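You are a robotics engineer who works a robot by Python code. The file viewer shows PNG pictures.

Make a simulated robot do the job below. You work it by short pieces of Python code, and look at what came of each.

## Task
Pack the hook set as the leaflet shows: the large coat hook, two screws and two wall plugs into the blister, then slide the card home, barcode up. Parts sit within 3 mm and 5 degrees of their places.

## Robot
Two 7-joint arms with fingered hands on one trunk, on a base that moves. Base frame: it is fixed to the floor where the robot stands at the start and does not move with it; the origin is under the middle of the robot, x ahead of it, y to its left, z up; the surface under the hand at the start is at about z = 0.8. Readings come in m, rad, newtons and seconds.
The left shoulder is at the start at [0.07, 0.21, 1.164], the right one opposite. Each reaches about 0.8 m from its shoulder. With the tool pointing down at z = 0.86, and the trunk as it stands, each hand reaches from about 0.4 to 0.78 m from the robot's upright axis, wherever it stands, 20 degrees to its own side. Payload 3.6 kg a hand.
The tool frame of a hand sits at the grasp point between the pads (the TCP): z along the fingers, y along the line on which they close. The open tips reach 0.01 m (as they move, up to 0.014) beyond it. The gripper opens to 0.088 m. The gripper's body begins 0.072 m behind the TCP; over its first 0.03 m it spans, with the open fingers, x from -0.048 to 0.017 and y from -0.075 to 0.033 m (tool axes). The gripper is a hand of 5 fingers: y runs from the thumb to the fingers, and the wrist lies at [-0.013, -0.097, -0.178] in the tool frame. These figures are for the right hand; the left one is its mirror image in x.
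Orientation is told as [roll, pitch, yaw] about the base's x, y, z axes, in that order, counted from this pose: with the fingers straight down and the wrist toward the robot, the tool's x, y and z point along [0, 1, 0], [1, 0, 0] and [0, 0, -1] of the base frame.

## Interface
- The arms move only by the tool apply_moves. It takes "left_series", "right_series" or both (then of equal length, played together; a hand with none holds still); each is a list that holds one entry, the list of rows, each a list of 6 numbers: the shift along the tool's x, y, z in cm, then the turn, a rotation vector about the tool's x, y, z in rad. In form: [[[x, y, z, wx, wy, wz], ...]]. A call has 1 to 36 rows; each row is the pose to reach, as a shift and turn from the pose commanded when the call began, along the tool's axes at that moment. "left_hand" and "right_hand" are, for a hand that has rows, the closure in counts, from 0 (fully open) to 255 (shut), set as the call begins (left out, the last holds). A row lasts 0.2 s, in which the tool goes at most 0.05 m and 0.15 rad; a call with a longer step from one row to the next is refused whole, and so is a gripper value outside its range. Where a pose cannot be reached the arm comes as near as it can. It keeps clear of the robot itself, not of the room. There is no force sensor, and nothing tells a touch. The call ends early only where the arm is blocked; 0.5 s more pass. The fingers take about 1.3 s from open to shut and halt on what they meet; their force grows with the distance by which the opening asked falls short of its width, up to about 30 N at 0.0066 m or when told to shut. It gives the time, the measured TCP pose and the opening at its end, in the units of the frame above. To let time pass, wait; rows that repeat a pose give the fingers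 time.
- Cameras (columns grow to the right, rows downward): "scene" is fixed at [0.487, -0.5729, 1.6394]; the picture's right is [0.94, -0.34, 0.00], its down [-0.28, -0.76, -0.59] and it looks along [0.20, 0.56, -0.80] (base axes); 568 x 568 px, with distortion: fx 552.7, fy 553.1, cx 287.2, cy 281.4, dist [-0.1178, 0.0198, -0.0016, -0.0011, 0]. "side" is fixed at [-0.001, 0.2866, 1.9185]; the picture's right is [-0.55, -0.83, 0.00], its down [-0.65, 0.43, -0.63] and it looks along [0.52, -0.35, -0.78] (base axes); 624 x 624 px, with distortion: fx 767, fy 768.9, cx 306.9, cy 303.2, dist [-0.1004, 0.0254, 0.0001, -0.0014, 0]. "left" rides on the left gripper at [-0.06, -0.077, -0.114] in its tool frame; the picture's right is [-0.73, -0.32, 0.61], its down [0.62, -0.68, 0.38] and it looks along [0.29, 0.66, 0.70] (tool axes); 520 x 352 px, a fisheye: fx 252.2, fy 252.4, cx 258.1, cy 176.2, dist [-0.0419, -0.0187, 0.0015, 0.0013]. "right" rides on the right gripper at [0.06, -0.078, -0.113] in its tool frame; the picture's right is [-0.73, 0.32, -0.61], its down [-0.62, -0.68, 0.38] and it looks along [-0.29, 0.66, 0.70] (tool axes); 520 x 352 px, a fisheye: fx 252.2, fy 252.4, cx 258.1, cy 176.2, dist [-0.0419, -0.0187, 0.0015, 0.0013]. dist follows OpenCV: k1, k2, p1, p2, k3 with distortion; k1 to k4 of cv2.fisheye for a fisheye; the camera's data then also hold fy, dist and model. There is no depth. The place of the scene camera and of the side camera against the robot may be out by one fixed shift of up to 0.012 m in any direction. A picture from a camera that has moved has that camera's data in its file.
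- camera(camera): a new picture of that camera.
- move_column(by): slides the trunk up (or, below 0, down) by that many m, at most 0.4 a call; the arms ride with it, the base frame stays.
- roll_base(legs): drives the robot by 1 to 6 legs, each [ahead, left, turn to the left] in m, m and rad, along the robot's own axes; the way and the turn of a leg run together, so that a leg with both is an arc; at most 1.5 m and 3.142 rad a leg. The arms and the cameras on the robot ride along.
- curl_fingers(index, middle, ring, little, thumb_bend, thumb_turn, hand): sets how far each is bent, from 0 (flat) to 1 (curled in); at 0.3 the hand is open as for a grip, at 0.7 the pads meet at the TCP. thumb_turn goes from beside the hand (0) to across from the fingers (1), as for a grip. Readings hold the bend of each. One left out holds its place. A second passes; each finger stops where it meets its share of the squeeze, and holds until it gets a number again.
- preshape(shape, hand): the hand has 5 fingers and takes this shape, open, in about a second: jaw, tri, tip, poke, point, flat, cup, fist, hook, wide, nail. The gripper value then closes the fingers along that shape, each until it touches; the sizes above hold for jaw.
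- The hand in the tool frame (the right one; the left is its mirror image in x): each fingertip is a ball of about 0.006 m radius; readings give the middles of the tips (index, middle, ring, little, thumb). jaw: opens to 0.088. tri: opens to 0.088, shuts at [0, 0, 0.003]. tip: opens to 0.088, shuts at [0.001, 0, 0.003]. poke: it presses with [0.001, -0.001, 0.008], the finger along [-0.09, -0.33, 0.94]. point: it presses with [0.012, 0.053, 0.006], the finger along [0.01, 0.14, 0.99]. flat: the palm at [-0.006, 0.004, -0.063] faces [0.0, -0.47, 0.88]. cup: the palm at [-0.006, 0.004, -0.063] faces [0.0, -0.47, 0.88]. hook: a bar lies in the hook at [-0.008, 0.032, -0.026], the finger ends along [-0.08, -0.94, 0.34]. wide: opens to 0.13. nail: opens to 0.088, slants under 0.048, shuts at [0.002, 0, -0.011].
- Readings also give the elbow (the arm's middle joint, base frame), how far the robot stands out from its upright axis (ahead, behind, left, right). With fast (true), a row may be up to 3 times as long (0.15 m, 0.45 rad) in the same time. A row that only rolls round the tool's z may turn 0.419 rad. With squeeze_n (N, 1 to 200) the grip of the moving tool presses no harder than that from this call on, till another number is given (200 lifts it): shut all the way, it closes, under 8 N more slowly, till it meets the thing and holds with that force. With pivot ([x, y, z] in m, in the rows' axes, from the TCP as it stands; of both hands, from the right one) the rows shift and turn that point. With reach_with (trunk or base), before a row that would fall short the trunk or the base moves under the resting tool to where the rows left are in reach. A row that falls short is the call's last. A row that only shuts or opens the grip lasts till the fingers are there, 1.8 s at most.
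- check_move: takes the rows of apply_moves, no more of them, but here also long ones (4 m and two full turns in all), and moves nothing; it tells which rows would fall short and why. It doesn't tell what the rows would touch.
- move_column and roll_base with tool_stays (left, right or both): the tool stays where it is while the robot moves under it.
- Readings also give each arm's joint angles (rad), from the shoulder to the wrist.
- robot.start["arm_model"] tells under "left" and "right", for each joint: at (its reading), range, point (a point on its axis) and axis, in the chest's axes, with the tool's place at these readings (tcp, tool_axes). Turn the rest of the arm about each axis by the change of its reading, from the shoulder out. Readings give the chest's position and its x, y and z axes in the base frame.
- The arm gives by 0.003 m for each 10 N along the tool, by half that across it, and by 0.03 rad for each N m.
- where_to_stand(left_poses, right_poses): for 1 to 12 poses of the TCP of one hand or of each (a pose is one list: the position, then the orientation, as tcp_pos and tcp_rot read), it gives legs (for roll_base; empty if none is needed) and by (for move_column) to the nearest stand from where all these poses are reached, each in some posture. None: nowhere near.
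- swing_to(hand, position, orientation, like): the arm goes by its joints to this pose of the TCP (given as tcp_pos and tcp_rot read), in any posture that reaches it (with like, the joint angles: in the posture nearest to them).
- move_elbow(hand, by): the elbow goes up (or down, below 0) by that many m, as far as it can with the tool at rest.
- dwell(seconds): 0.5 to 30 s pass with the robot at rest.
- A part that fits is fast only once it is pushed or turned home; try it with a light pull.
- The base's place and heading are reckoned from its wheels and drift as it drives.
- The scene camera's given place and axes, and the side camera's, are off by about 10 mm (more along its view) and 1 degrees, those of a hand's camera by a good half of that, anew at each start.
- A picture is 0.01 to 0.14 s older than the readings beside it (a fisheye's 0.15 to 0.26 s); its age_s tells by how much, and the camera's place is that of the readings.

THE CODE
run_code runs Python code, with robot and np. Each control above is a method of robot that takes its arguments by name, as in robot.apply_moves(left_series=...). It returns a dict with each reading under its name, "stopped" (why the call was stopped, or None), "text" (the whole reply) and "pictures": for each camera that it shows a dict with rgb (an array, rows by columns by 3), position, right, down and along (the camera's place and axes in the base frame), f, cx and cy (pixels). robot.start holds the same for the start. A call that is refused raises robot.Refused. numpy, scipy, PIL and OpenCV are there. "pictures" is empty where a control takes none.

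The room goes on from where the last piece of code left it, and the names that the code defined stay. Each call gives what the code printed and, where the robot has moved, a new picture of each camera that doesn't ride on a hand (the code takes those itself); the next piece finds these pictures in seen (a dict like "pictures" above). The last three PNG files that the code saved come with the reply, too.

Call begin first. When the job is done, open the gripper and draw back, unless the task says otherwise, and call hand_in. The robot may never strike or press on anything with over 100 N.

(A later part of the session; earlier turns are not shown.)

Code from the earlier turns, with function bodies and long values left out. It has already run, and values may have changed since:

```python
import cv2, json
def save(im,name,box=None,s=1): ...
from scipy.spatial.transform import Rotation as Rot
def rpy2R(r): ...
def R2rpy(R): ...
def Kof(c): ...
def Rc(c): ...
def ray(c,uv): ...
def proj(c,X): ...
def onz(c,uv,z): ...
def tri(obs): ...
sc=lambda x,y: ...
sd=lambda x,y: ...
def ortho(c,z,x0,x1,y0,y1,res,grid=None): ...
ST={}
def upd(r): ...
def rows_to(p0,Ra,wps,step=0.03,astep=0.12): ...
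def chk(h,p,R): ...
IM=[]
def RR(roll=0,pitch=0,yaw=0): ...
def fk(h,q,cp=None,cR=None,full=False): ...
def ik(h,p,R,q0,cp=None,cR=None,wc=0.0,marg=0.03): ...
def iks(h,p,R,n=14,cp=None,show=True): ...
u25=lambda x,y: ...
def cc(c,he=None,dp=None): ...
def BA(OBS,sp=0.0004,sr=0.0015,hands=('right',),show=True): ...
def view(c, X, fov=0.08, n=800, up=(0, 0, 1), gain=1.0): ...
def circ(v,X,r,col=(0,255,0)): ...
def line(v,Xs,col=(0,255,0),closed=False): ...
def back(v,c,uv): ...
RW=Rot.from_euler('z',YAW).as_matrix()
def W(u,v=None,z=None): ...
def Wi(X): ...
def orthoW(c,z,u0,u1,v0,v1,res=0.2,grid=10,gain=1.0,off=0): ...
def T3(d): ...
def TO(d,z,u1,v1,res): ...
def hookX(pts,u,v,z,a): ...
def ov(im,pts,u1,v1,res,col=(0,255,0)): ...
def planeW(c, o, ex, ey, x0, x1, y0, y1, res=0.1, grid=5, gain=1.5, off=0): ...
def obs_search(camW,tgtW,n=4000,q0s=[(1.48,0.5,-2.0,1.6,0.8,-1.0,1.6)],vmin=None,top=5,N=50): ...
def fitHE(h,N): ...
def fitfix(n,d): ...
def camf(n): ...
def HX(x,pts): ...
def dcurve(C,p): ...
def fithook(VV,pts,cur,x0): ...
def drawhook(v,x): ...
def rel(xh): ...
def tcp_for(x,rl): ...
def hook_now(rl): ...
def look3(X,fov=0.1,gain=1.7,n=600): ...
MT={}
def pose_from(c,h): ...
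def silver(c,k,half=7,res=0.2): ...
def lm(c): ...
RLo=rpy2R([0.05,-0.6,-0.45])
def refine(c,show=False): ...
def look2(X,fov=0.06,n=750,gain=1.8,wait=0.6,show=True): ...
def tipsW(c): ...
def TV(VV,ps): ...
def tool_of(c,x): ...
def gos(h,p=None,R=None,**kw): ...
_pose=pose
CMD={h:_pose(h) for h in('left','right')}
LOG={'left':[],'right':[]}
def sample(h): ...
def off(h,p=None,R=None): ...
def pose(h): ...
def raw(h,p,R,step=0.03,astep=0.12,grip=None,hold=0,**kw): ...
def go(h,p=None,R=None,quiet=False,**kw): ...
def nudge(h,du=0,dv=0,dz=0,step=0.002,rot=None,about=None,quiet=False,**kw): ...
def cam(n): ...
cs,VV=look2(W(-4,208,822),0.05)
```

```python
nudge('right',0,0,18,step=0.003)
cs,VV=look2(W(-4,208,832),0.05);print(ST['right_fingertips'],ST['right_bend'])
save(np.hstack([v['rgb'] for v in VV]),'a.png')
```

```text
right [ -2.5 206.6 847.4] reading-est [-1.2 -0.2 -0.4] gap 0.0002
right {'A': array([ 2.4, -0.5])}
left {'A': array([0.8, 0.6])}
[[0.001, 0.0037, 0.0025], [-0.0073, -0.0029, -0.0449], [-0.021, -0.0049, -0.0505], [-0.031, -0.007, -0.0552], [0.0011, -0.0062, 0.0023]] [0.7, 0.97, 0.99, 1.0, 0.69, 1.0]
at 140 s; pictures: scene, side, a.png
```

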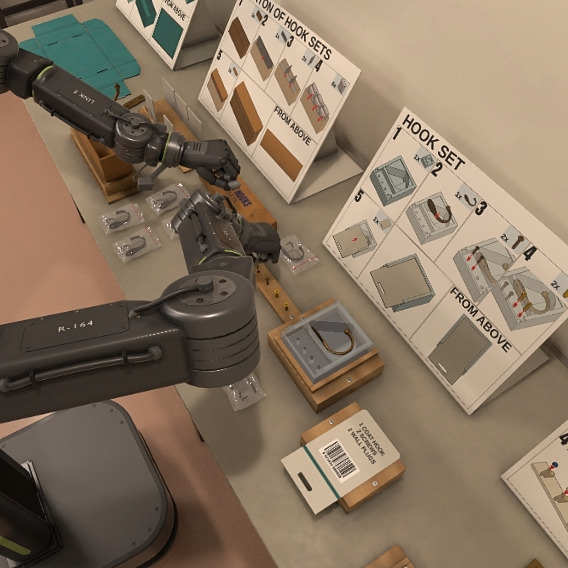

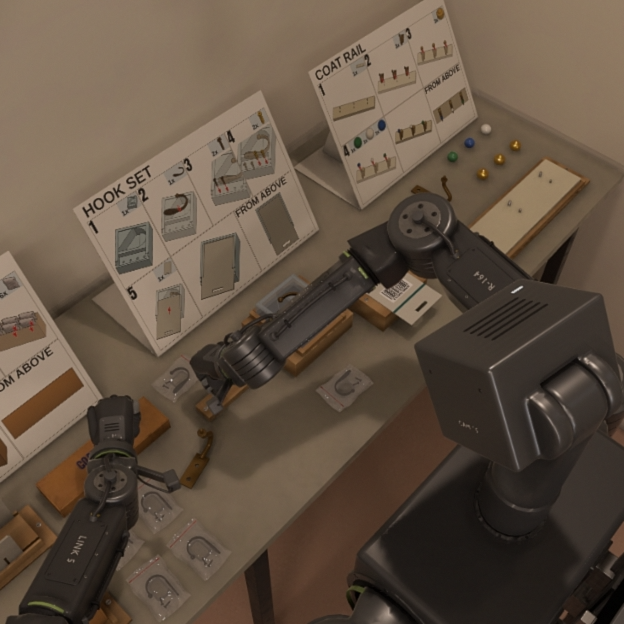

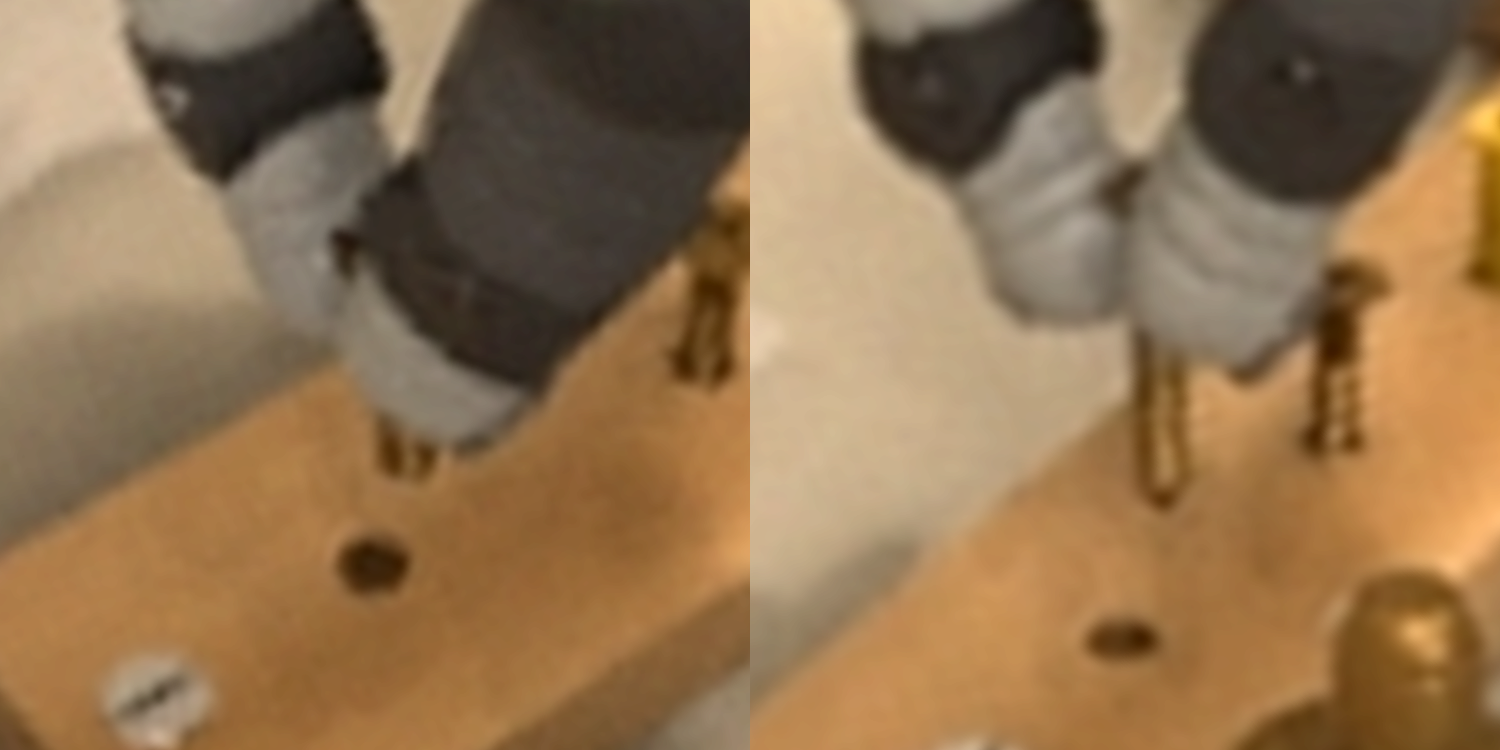

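```python
for n,ps in[('tip',[(410,474),(413,505)]),('hole',[(373,565),(373,640)])]:
    x,e=TV(VV,ps);print(n,np.round(x,1),e,np.round(tool_of(cs[0],x),1))
x,e=TV(VV,[(410,474),(413,505)]);ttip=tool_of(cs[0],x)
go('right',W(-4,208,903),RR(),step=0.012)
go('right',W(-34.7,30,903),RR(),step=0.02)
go('left',W(30,345,930),RLo);go('left',W(30,180,930),RLo);go('left',W(40,125,895),RLo)
pt=W(-34.7,30,874)-RR()@ttip/1000
go('right',pt,RR(),step=0.005)
cs,VV=look2(W(-34.7,30,868),0.06)
HOLES=[np.array([-34.7,v,854.6]) for v in(30,10,-10,-30)]
for v in VV:
    for hh in HOLES:circ(v,W(hh),0.0001,(255,0,0))
save(np.hstack([v['rgb'] for v in VV]),'a.png');save(cs[1],'b.png',None,2);print(Wi(cs[1]['position']),Wi(cs[0]['position']))
```

```text
tip [ -5.8 206.1 821.4] 2.0 [-0.9 -0.6 26. ]
hole [ -4.  208.2 810.6] 0.4 [ 1.2  1.1 36.7]
right [ -4. 208. 903.] reading-est [-1.1  0.4  1.4] [-0.005  0.002  0.004] gap 0.0002
right [-34.7  30.  903. ] reading-est [-0.1 -1.7  0.6] [ 0.     0.004 -0.002] gap 0.0022
left [ 30. 345. 930.] reading-est [-0.7 -0.9 -0.6] [ 0.006 -0.004  0.003] gap 0.0
left [ 30. 180. 930.] reading-est [ 0.2 -0.1  0.7] [-0.001  0.002  0.   ] gap 0.0
left [ 40. 125. 895.] reading-est [-0.7  0.6 -1.5] [0.001 0.005 0.   ] gap 0.0
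right [-34.1  30.9 900. ] reading-est [0.4 0.5 0.2] [ 0.002  0.005 -0.002] gap 0.0025
right {'A': array([0.8, 0.5]), 'B': array([ 0.6, -0.5]), 'C': array([ 0.4, -0.4])}
left {'B': array([0.7, 0.6])}
[-99.6196 153.2669 940.6263] [-111.4639   91.3999 1012.6389]
at 150 s; pictures: scene, side, a.png, b.png
```

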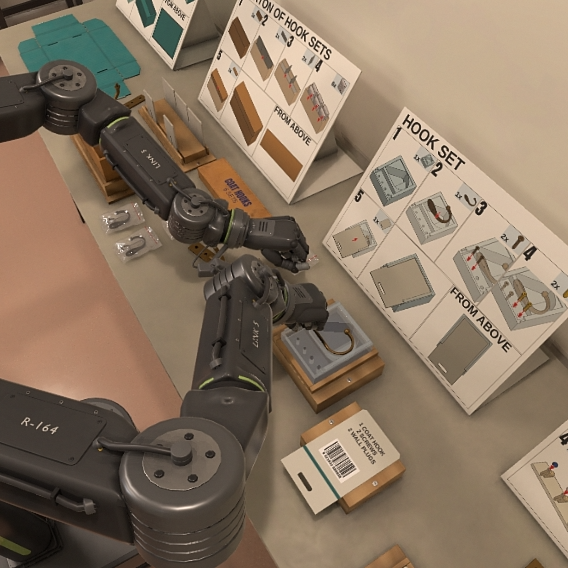

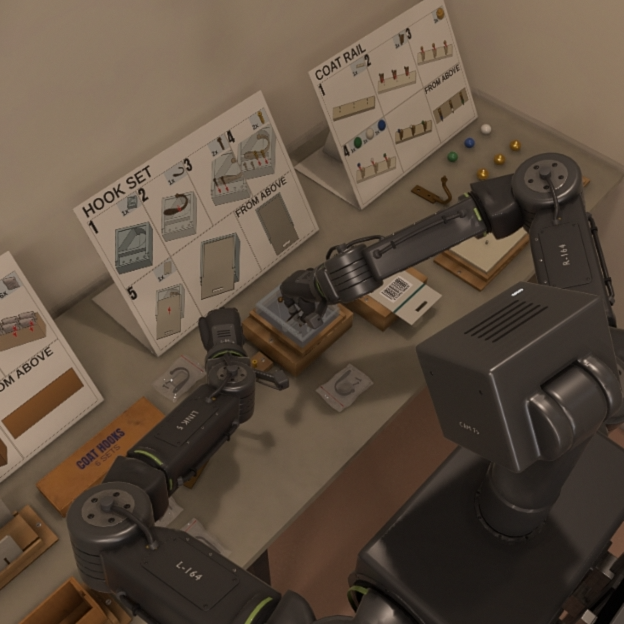

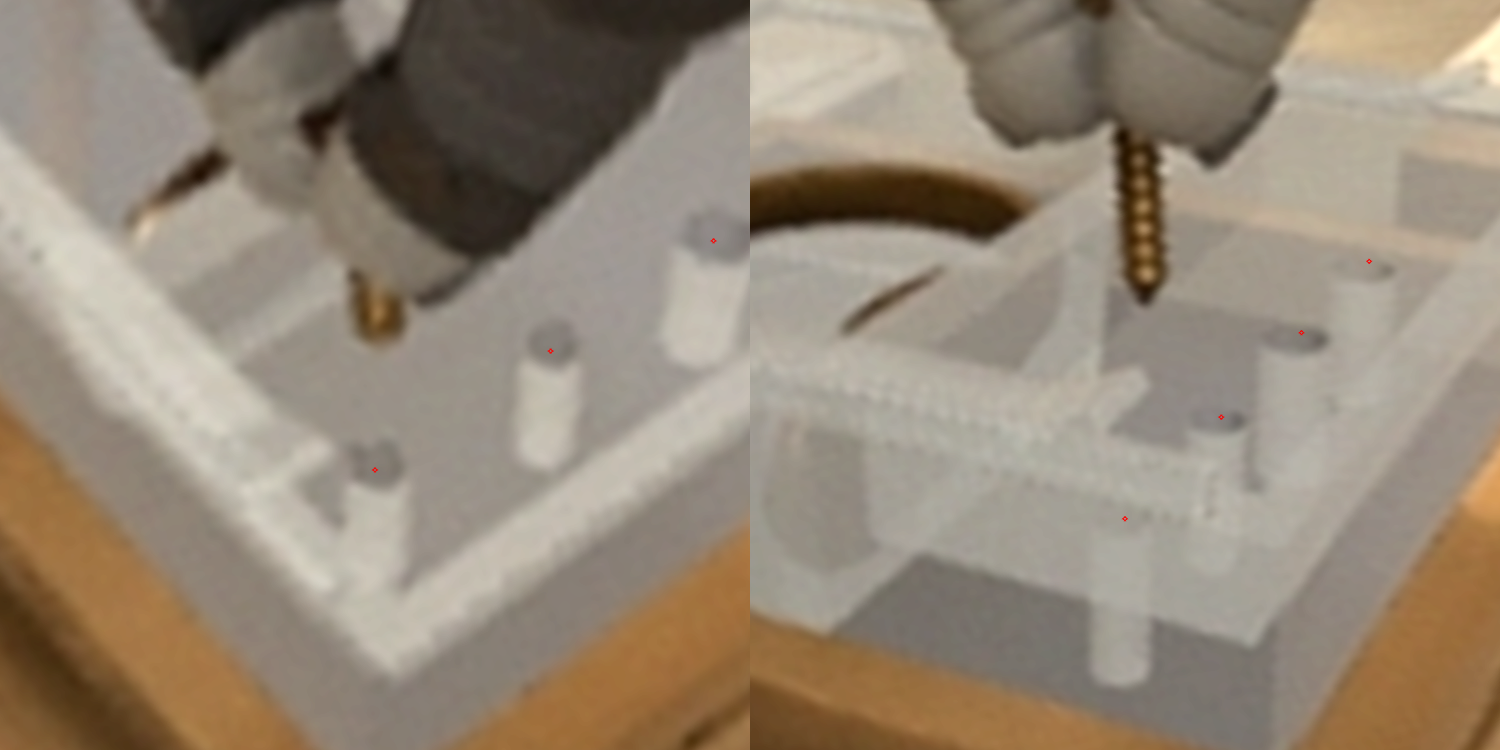

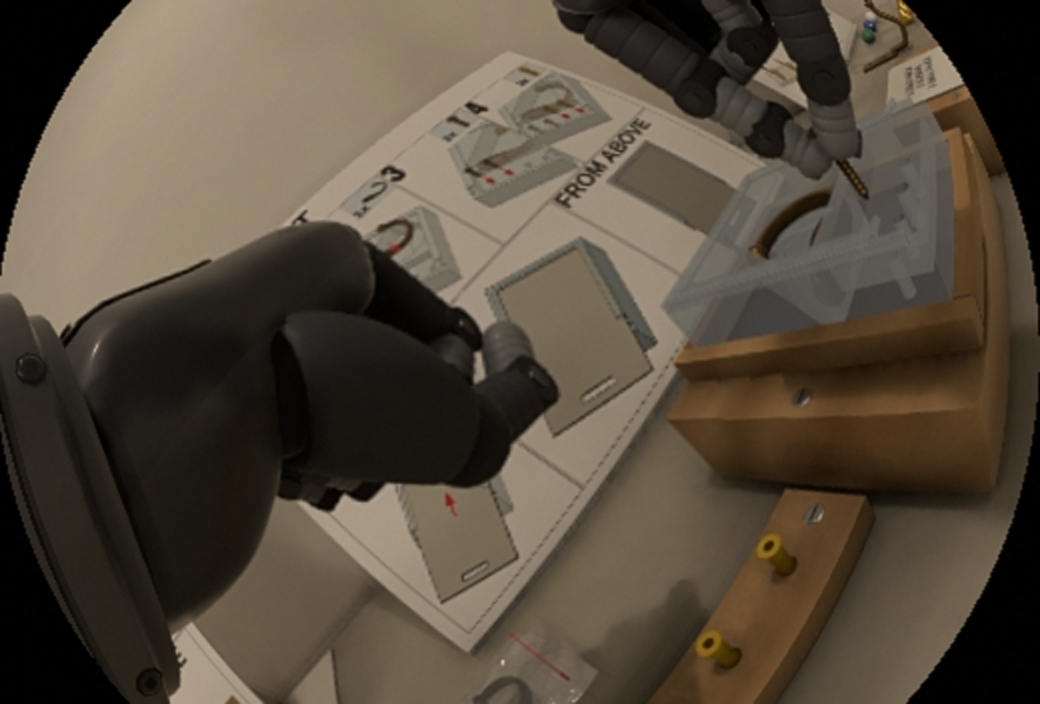

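```python
x,e=TV(VV,[(379,349),(400,299)]);print(x,e,tool_of(cs[0],x))
d=HOLES[0]+[0,0,3.5]-x;print(d)
nudge('right',d[0],d[1],0,rot=(0.025,-0.05,0),about=x)
nudge('right',0,0,d[2],step=0.003)
def lookH(k,z=862,fov=0.045):
    cs,VV=look2(W(HOLES[k][0],HOLES[k][1],z),fov,show=False)
    print([np.round(proj(v,W(HOLES[k]))[0]) for v in VV],ST['right_finger_gap'])
    for v in VV:
        for hh in HOLES:circ(v,W(hh),0.0001,(255,0,0))
    save(np.hstack([v['rgb'] for v in VV]),'a.png');return cs,VV
cs,VV=lookH(0)
```

```text
[-37.8346  32.0721 876.1466] 0.7 [ 0.5559 -3.0264 23.9611]
[  3.1346  -2.0721 -18.0466]
right [-31.9  28.2 900.1] reading-est [ 0.2 -0.9 -0.3] gap 0.0006
right [-32.1  28.3 881.8] reading-est [-0.7  0.7 -1. ] gap 0.0006
[array([374., 451.]), array([375., 480.])] 0.0006
at 154 s; pictures: scene, side, a.png
```

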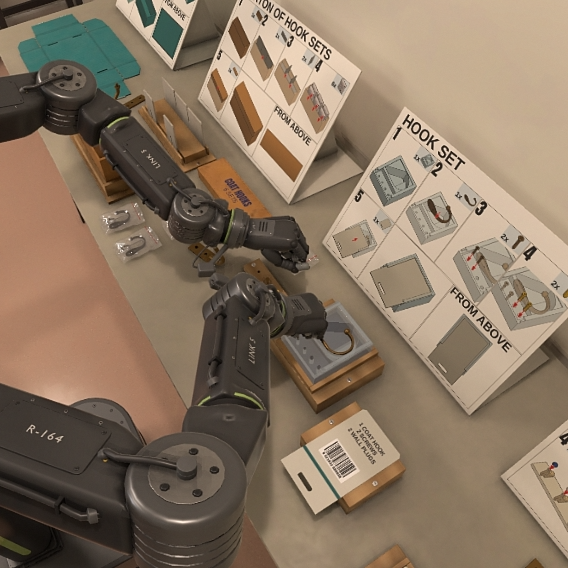

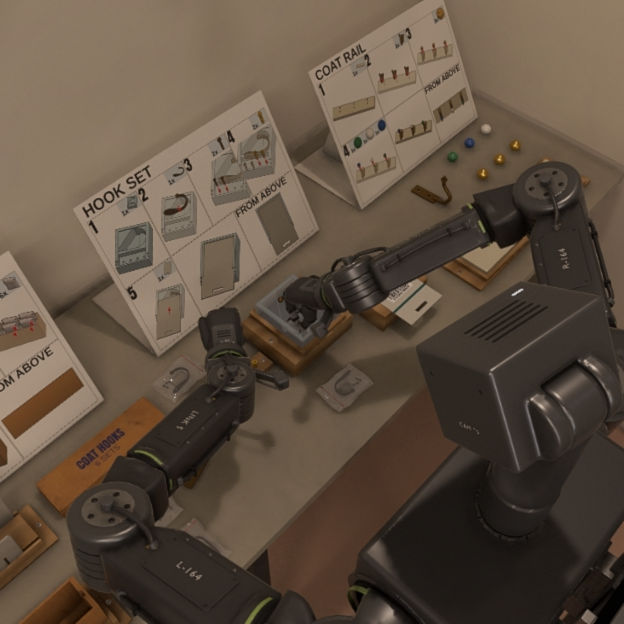

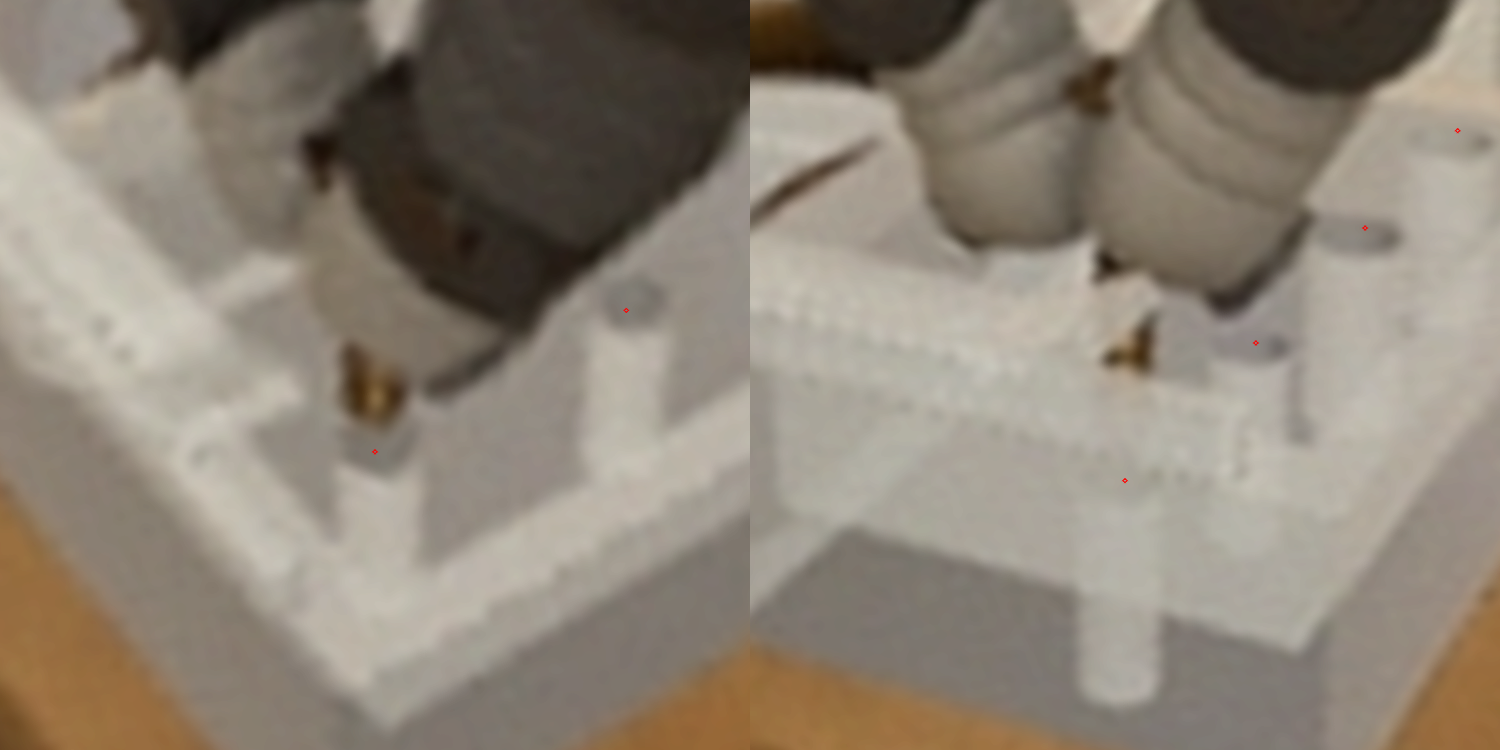

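```python
def enh(c,X,fov=0.03,n=750):
    v=view(c,X,fov,n,gain=1);im=cv2.GaussianBlur(v['rgb'].astype(np.float32),(0,0),4)
    g=im.mean(2);m=g[n//3:,n//4:3*n//4];lo,hi=np.percentile(m,[12,99]);a=np.clip((g-lo)/(hi-lo),0,1)
    ch=im[...,0]-im[...,2];m=ch[n//3:,n//4:3*n//4];lo,hi=np.percentile(m,[2,92]);b=np.clip((ch-lo)/(hi-lo),0,1)
    return v,(np.hstack([a,b])*255).astype(np.uint8)
v,im=enh(cs[1],W(-34.7,30,858));save(im,'a.png');print(proj(v,W(HOLES[0])),proj(v,W(HOLES[0]+[0,0,3.5])))
```

```text
[[374.5    447.2567]] [[374.5    372.3362]]
at 154 s; pictures: a.png
```

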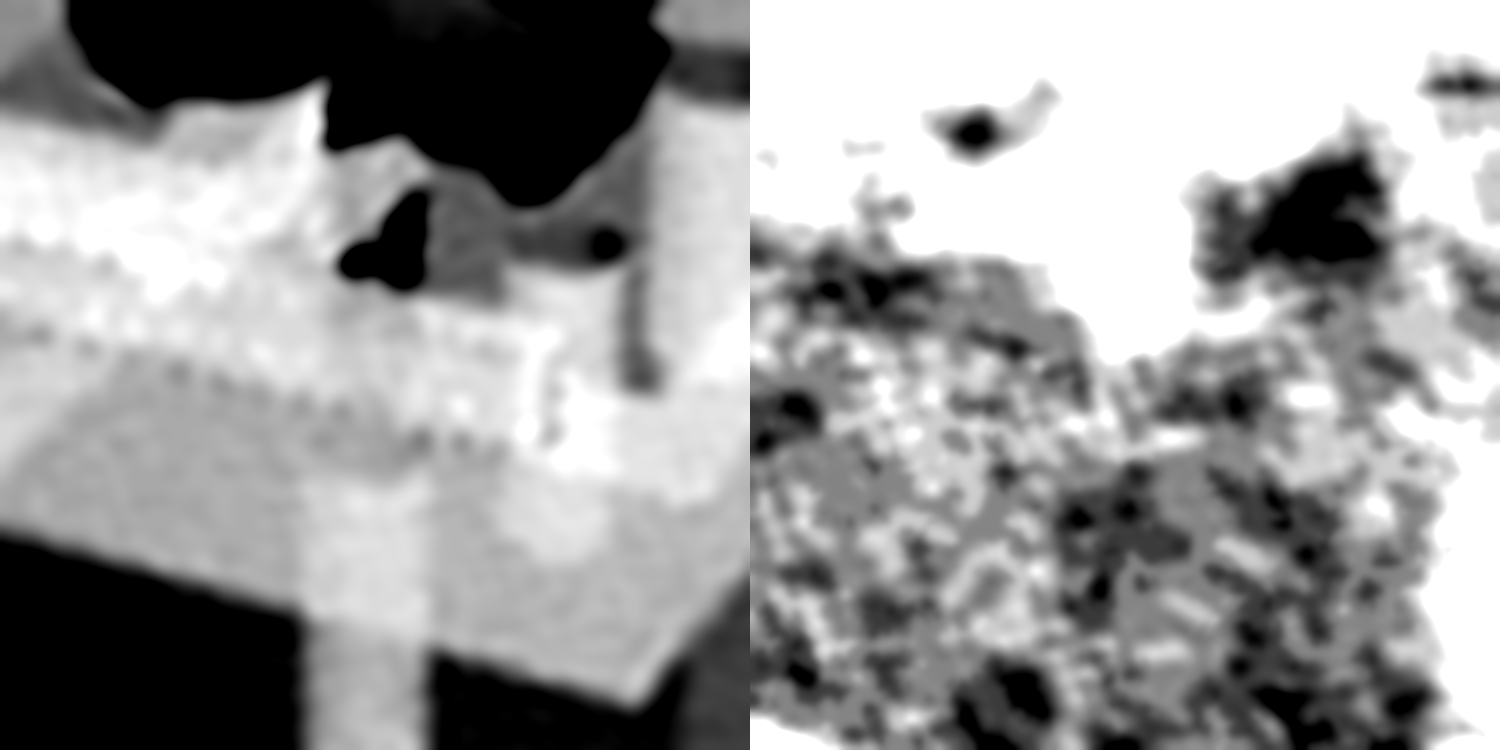

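```python
nudge('right',1.0,-0.9,0)
cs,VV=lookH(0);a=np.hstack([v['rgb'][200:700] for v in VV])
nudge('right',0,0,-5,step=0.001)
cs,VV=lookH(0);save(np.vstack([a,np.hstack([v['rgb'][50:] for v in VV])]),'a.png')
```

```text
right [-31.1  27.4 881.7] reading-est [-0.1 -0.2 -0.6] gap 0.0006
[array([375., 451.]), array([374., 480.])] 0.0006
right [-31.2  27.3 876.7] reading-est [-0.2 -0.5  0.1] gap 0.0006
[array([375., 452.]), array([374., 480.])] 0.0029
at 157 s; pictures: scene, side, a.png
```

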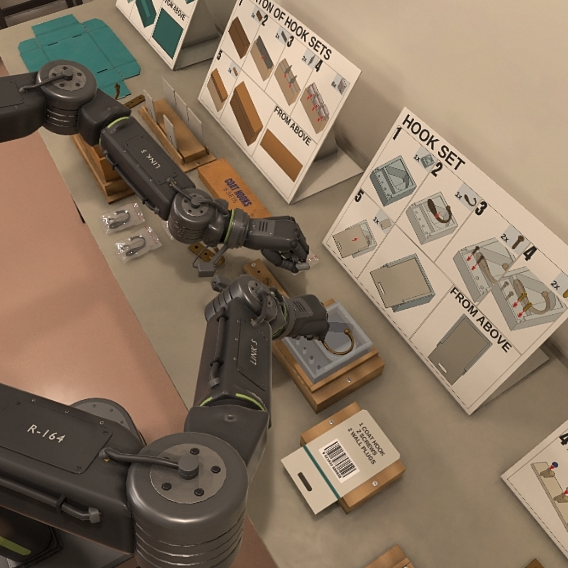

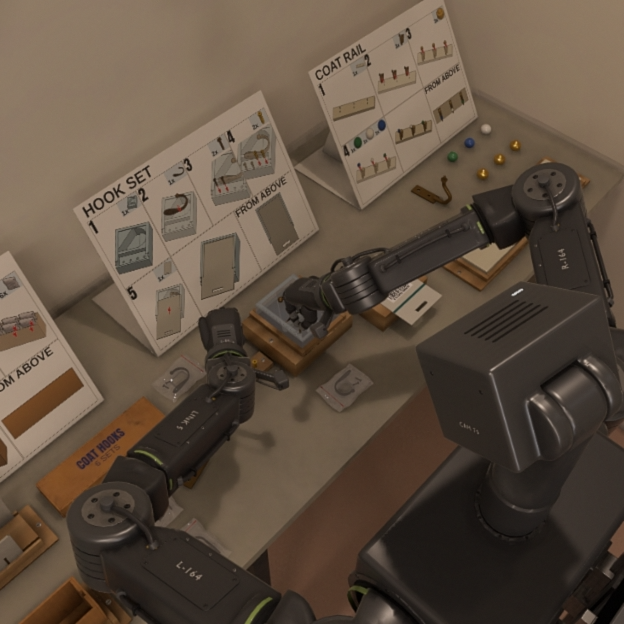

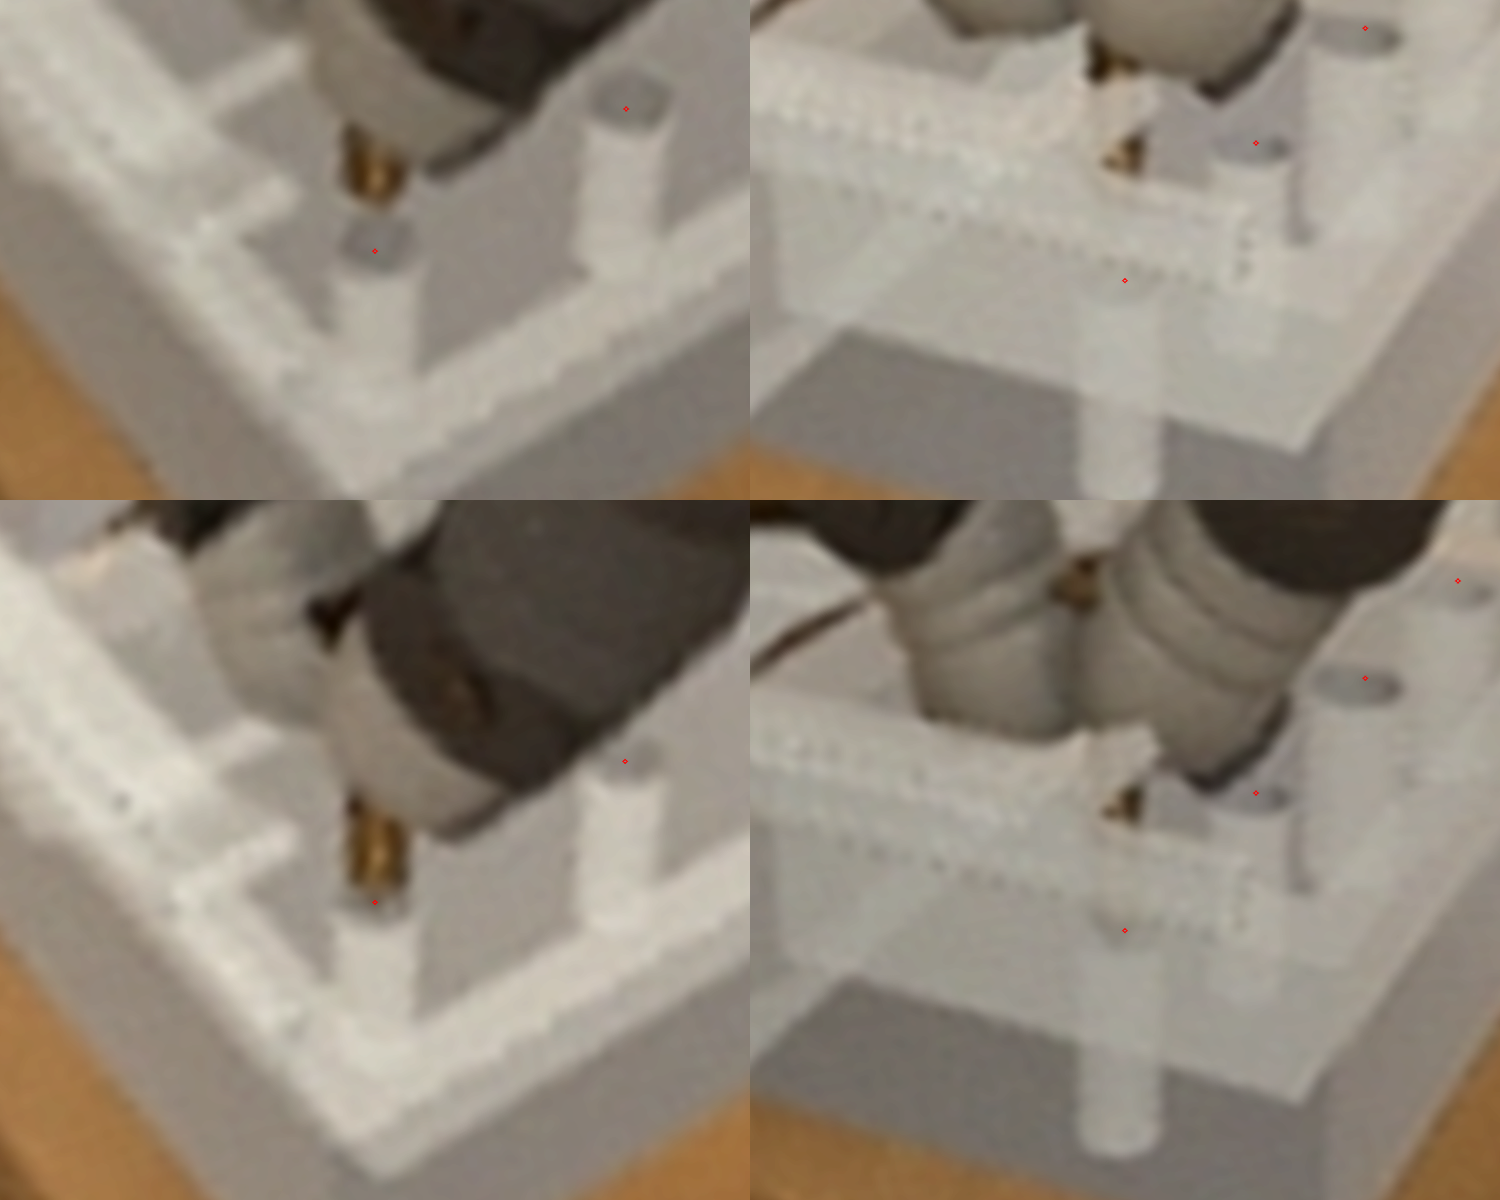

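```python
nudge('right',0,0,-3,step=0.001)
cs,VV=lookH(0);a=np.hstack([v['rgb'][50:] for v in VV])
nudge('right',0,0,-3,step=0.001)
cs,VV=lookH(0);save(np.vstack([a,np.hstack([v['rgb'][50:] for v in VV])]),'a.png');print(ST['right_fingertips'])
```

```text
right [-31.2  27.3 873.7] reading-est [-0.3  0.1 -0.1] gap 0.0009
[array([375., 453.]), array([375., 480.])] 0.0009
right [-31.2  27.4 870.7] reading-est [-0.1  0.5  0.2] gap 0.0009
[array([375., 454.]), array([374., 480.])] 0.0009
[[0.001, 0.0037, 0.0025], [-0.0073, -0.0029, -0.0449], [-0.021, -0.0049, -0.0505], [-0.031, -0.007, -0.0552], [-0.0009, -0.0067, 0.0014]]
at 160 s; pictures: scene, side, a.png
```

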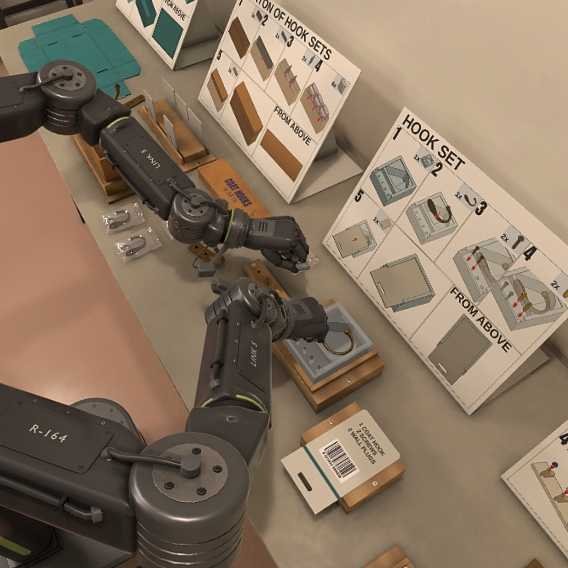

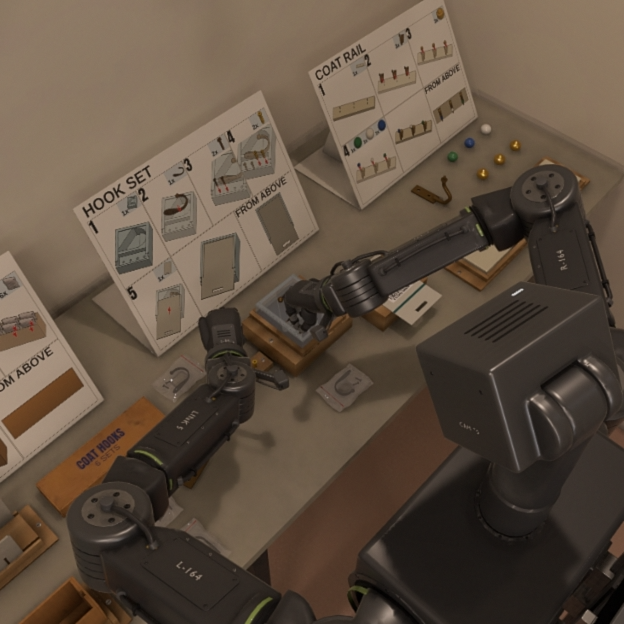

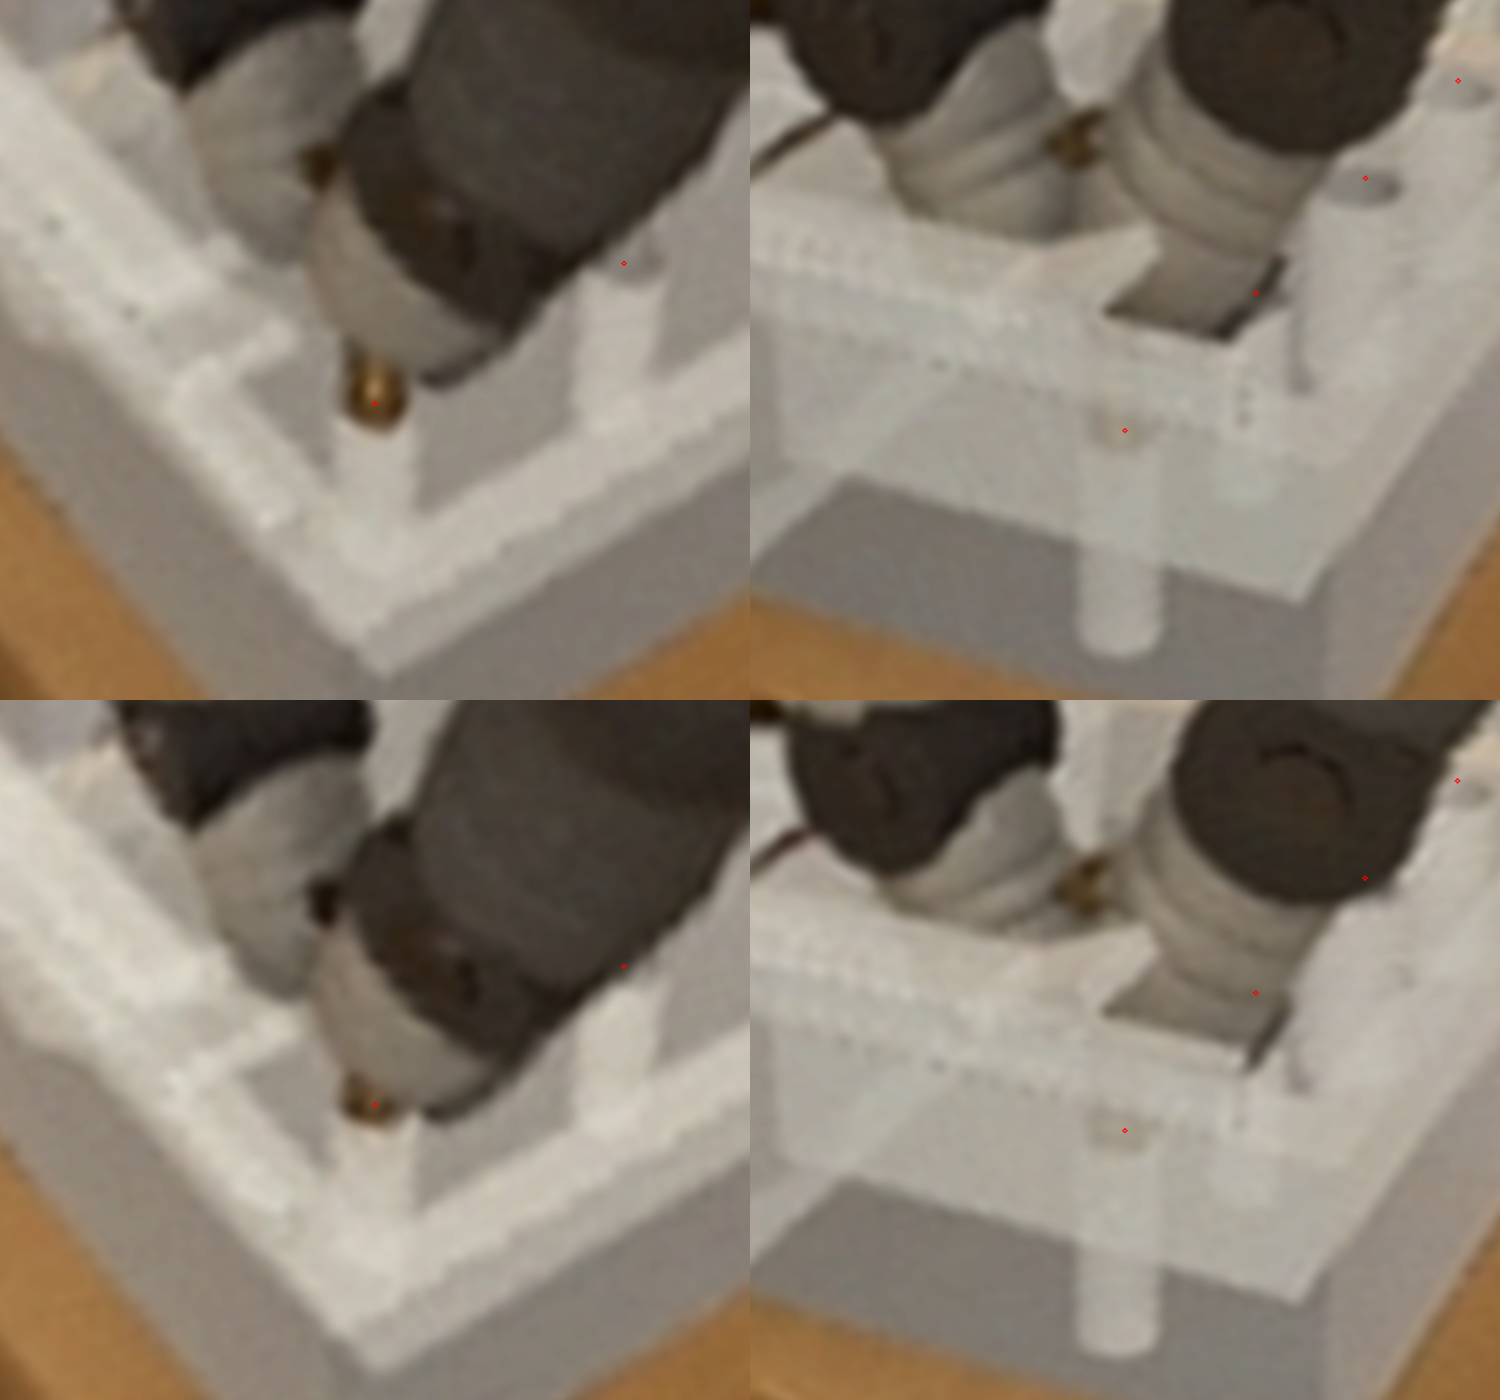

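```python
nudge('right',0,0,-1,step=0.001)
nudge('right',-2.0,1.0,0,step=0.0006,grip=226,hold=2)
cs,VV=lookH(0,fov=0.05);print(ST['right_fingertips'])
```

```text
right [-31.2  27.4 869.8] reading-est [0.  0.4 1. ] gap 0.0009
right [-33.3  28.5 869.8] reading-est [-1.1  0.8 -0.1] gap 0.0077
[array([375., 447.]), array([374., 470.])] 0.0115
[[0.0014, 0.0091, 0.0031], [-0.0073, -0.0031, -0.0424], [-0.0209, -0.0049, -0.0486], [-0.0308, -0.0071, -0.0539], [-0.0002, -0.0088, 0.001]]
at 164 s; pictures: scene, side, a.png
```

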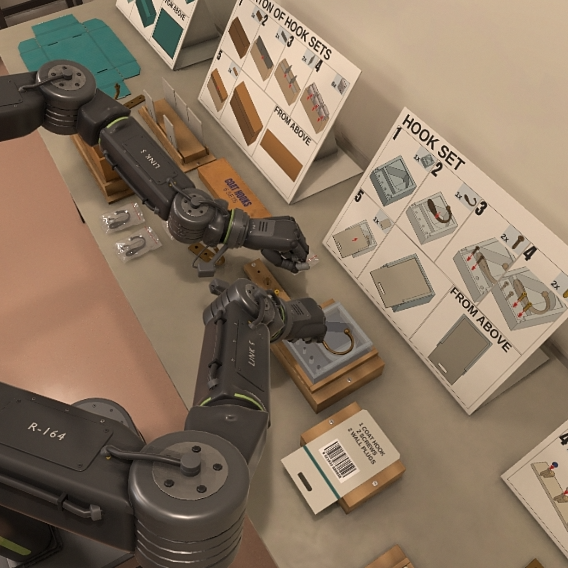

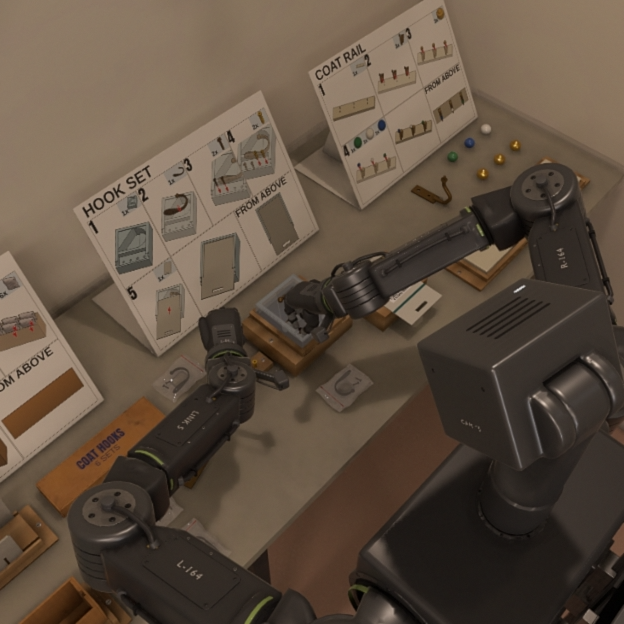

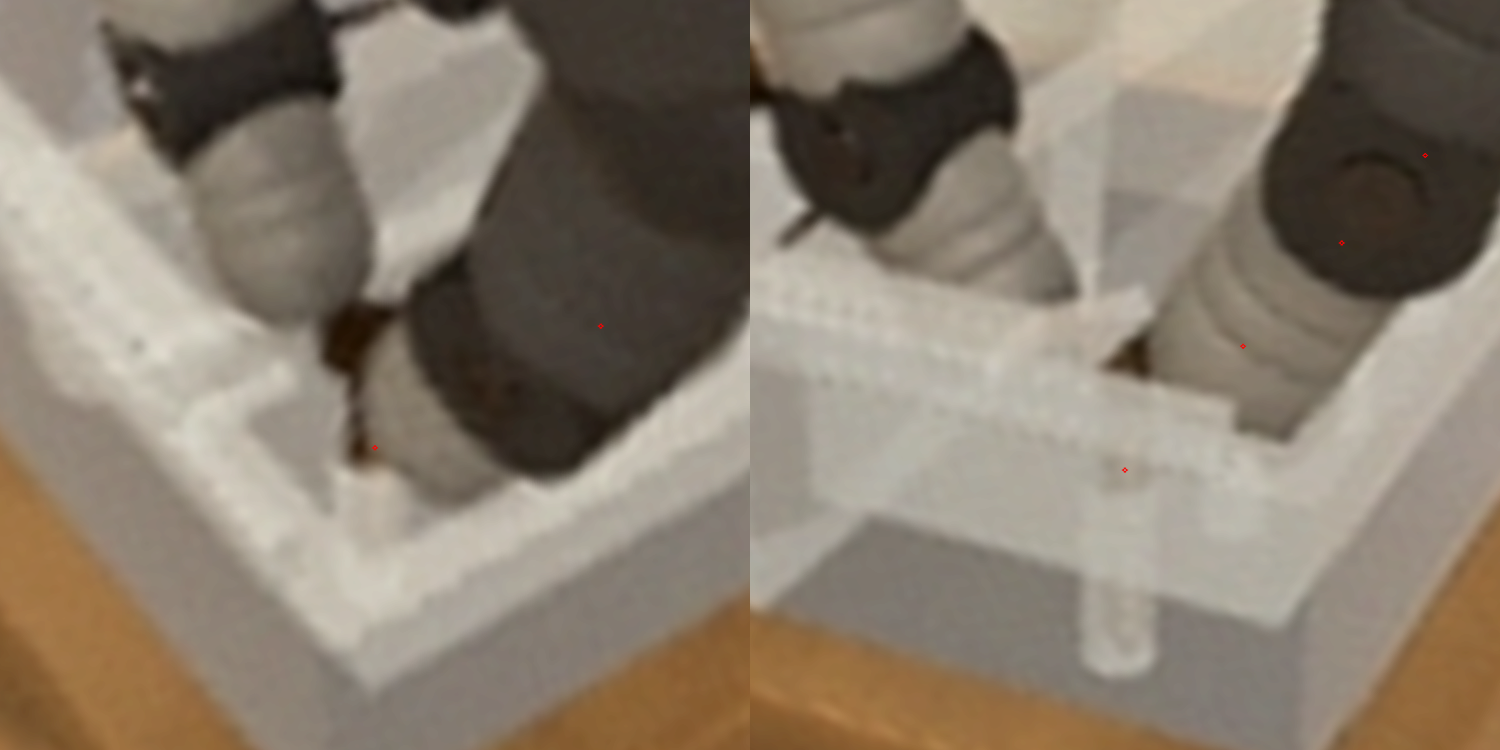

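```python
nudge('right',-0.3,0,8,step=0.002)
nudge('right',0,0,22,step=0.006)
cs,VV=lookH(0,fov=0.05)
```

```text
right [-33.7  28.6 877.7] reading-est [-0.6  0.4 -1.3] gap 0.0121
right [-33.7  28.6 899.7] reading-est [-0.4  0.7 -0.8] gap 0.0088
[array([375., 439.]), array([374., 470.])] 0.0089
at 167 s; pictures: scene, side, a.png
```

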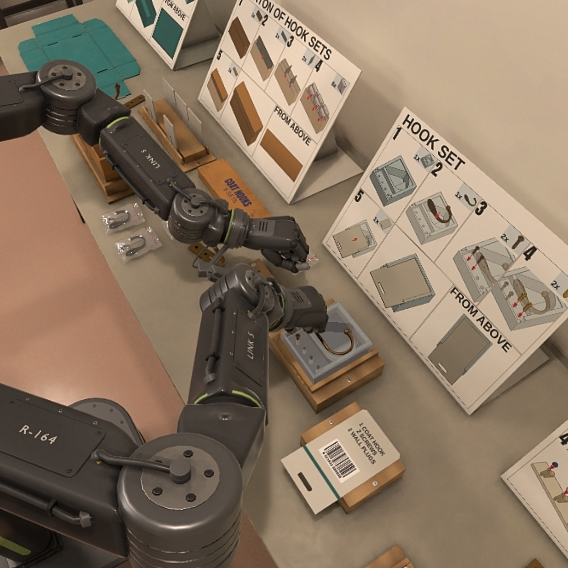

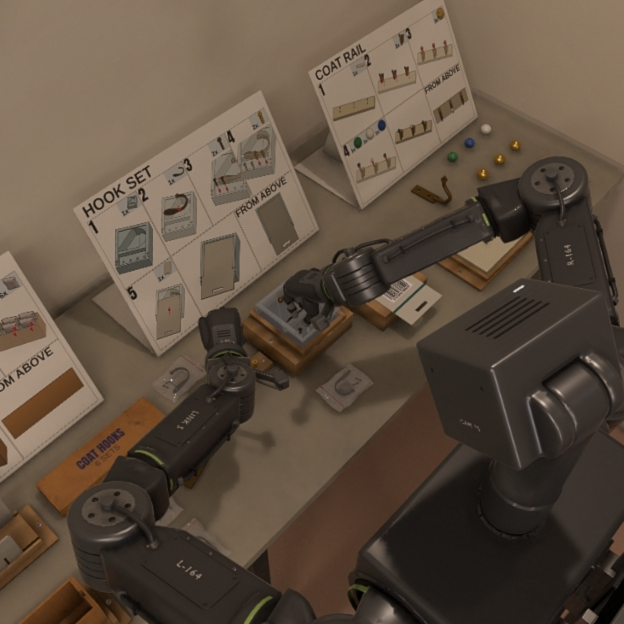

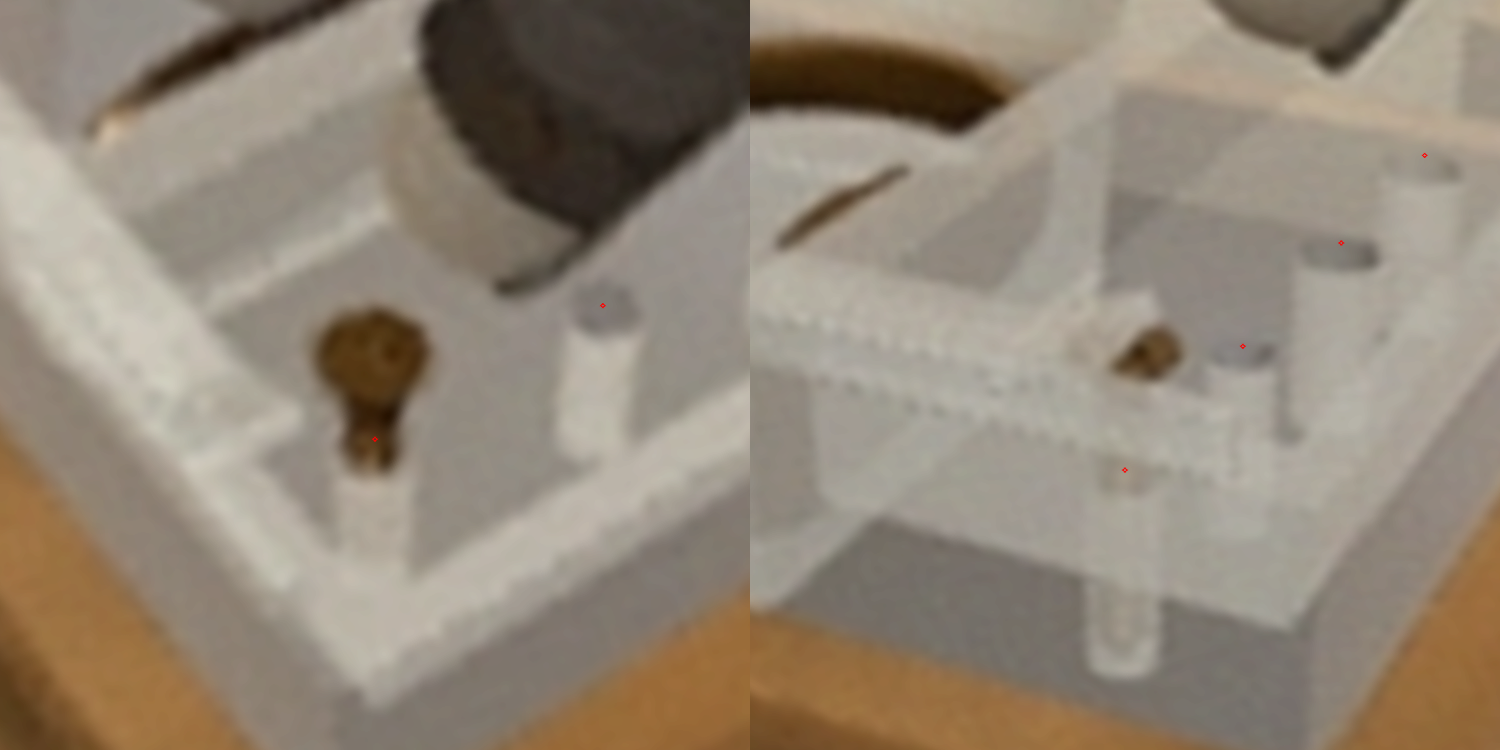

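```python
def left_out(v=315):
    go('left',W(30,180,930),RLo,quiet=True);go('left',W(30,v,930),RLo,quiet=True);go('left',W(35,v,900),RLo,quiet=True)
def left_in(v=125):
    p=Wi(pose('left')[0]);go('left',W(30,p[1],930),RLo,quiet=True);go('left',W(30,max(v,150),930),RLo,quiet=True);go('left',W(40,v,895),RLo,quiet=True)
left_out(320)
go('right',W(-30,30,905),RR(),grip=212)
go('right',W(-2.2,174.8,900),RR())
go('right',W(-2.2,174.8,840),RR(),step=0.012)
go('right',W(-2.2,174.8,829.3),RR(),step=0.004,hold=1)
cs,VV=look2(W(-4,176.4,822),0.05)
save(np.hstack([v['rgb'] for v in VV]),'a.png');print(ST['right_fingertips'],Wi(cs[0]['tp']+cs[0]['dp'][:3]))
```

```text
right [-30.  30. 905.] reading-est [-0.7  0.3 -0.5] [0.001 0.003 0.002] gap 0.012
right [ -2.2 174.8 900. ] reading-est [0.9 0.3 0.7] [-0.002  0.003  0.002] gap 0.0121
right [ -2.2 174.8 840. ] reading-est [-0.  -1.5  1.1] [-0.002  0.003  0.003] gap 0.0121
right [ -2.2 174.8 829.3] reading-est [-1.1 -0.7 -0.3] [-0.002  0.004  0.002] gap 0.0121
right {'A': array([ 1.8, -0.8])}
left {'A': array([ 0.7, -0.1])}
[[0.0009, 0.0132, 0.004], [-0.0072, -0.0031, -0.0399], [-0.0213, -0.0066, -0.047], [-0.03, -0.0075, -0.0518], [0.0003, -0.0139, 0.0037]] [ -4.3341 175.549  829.2768]
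at 178 s; pictures: scene, side, a.png
```

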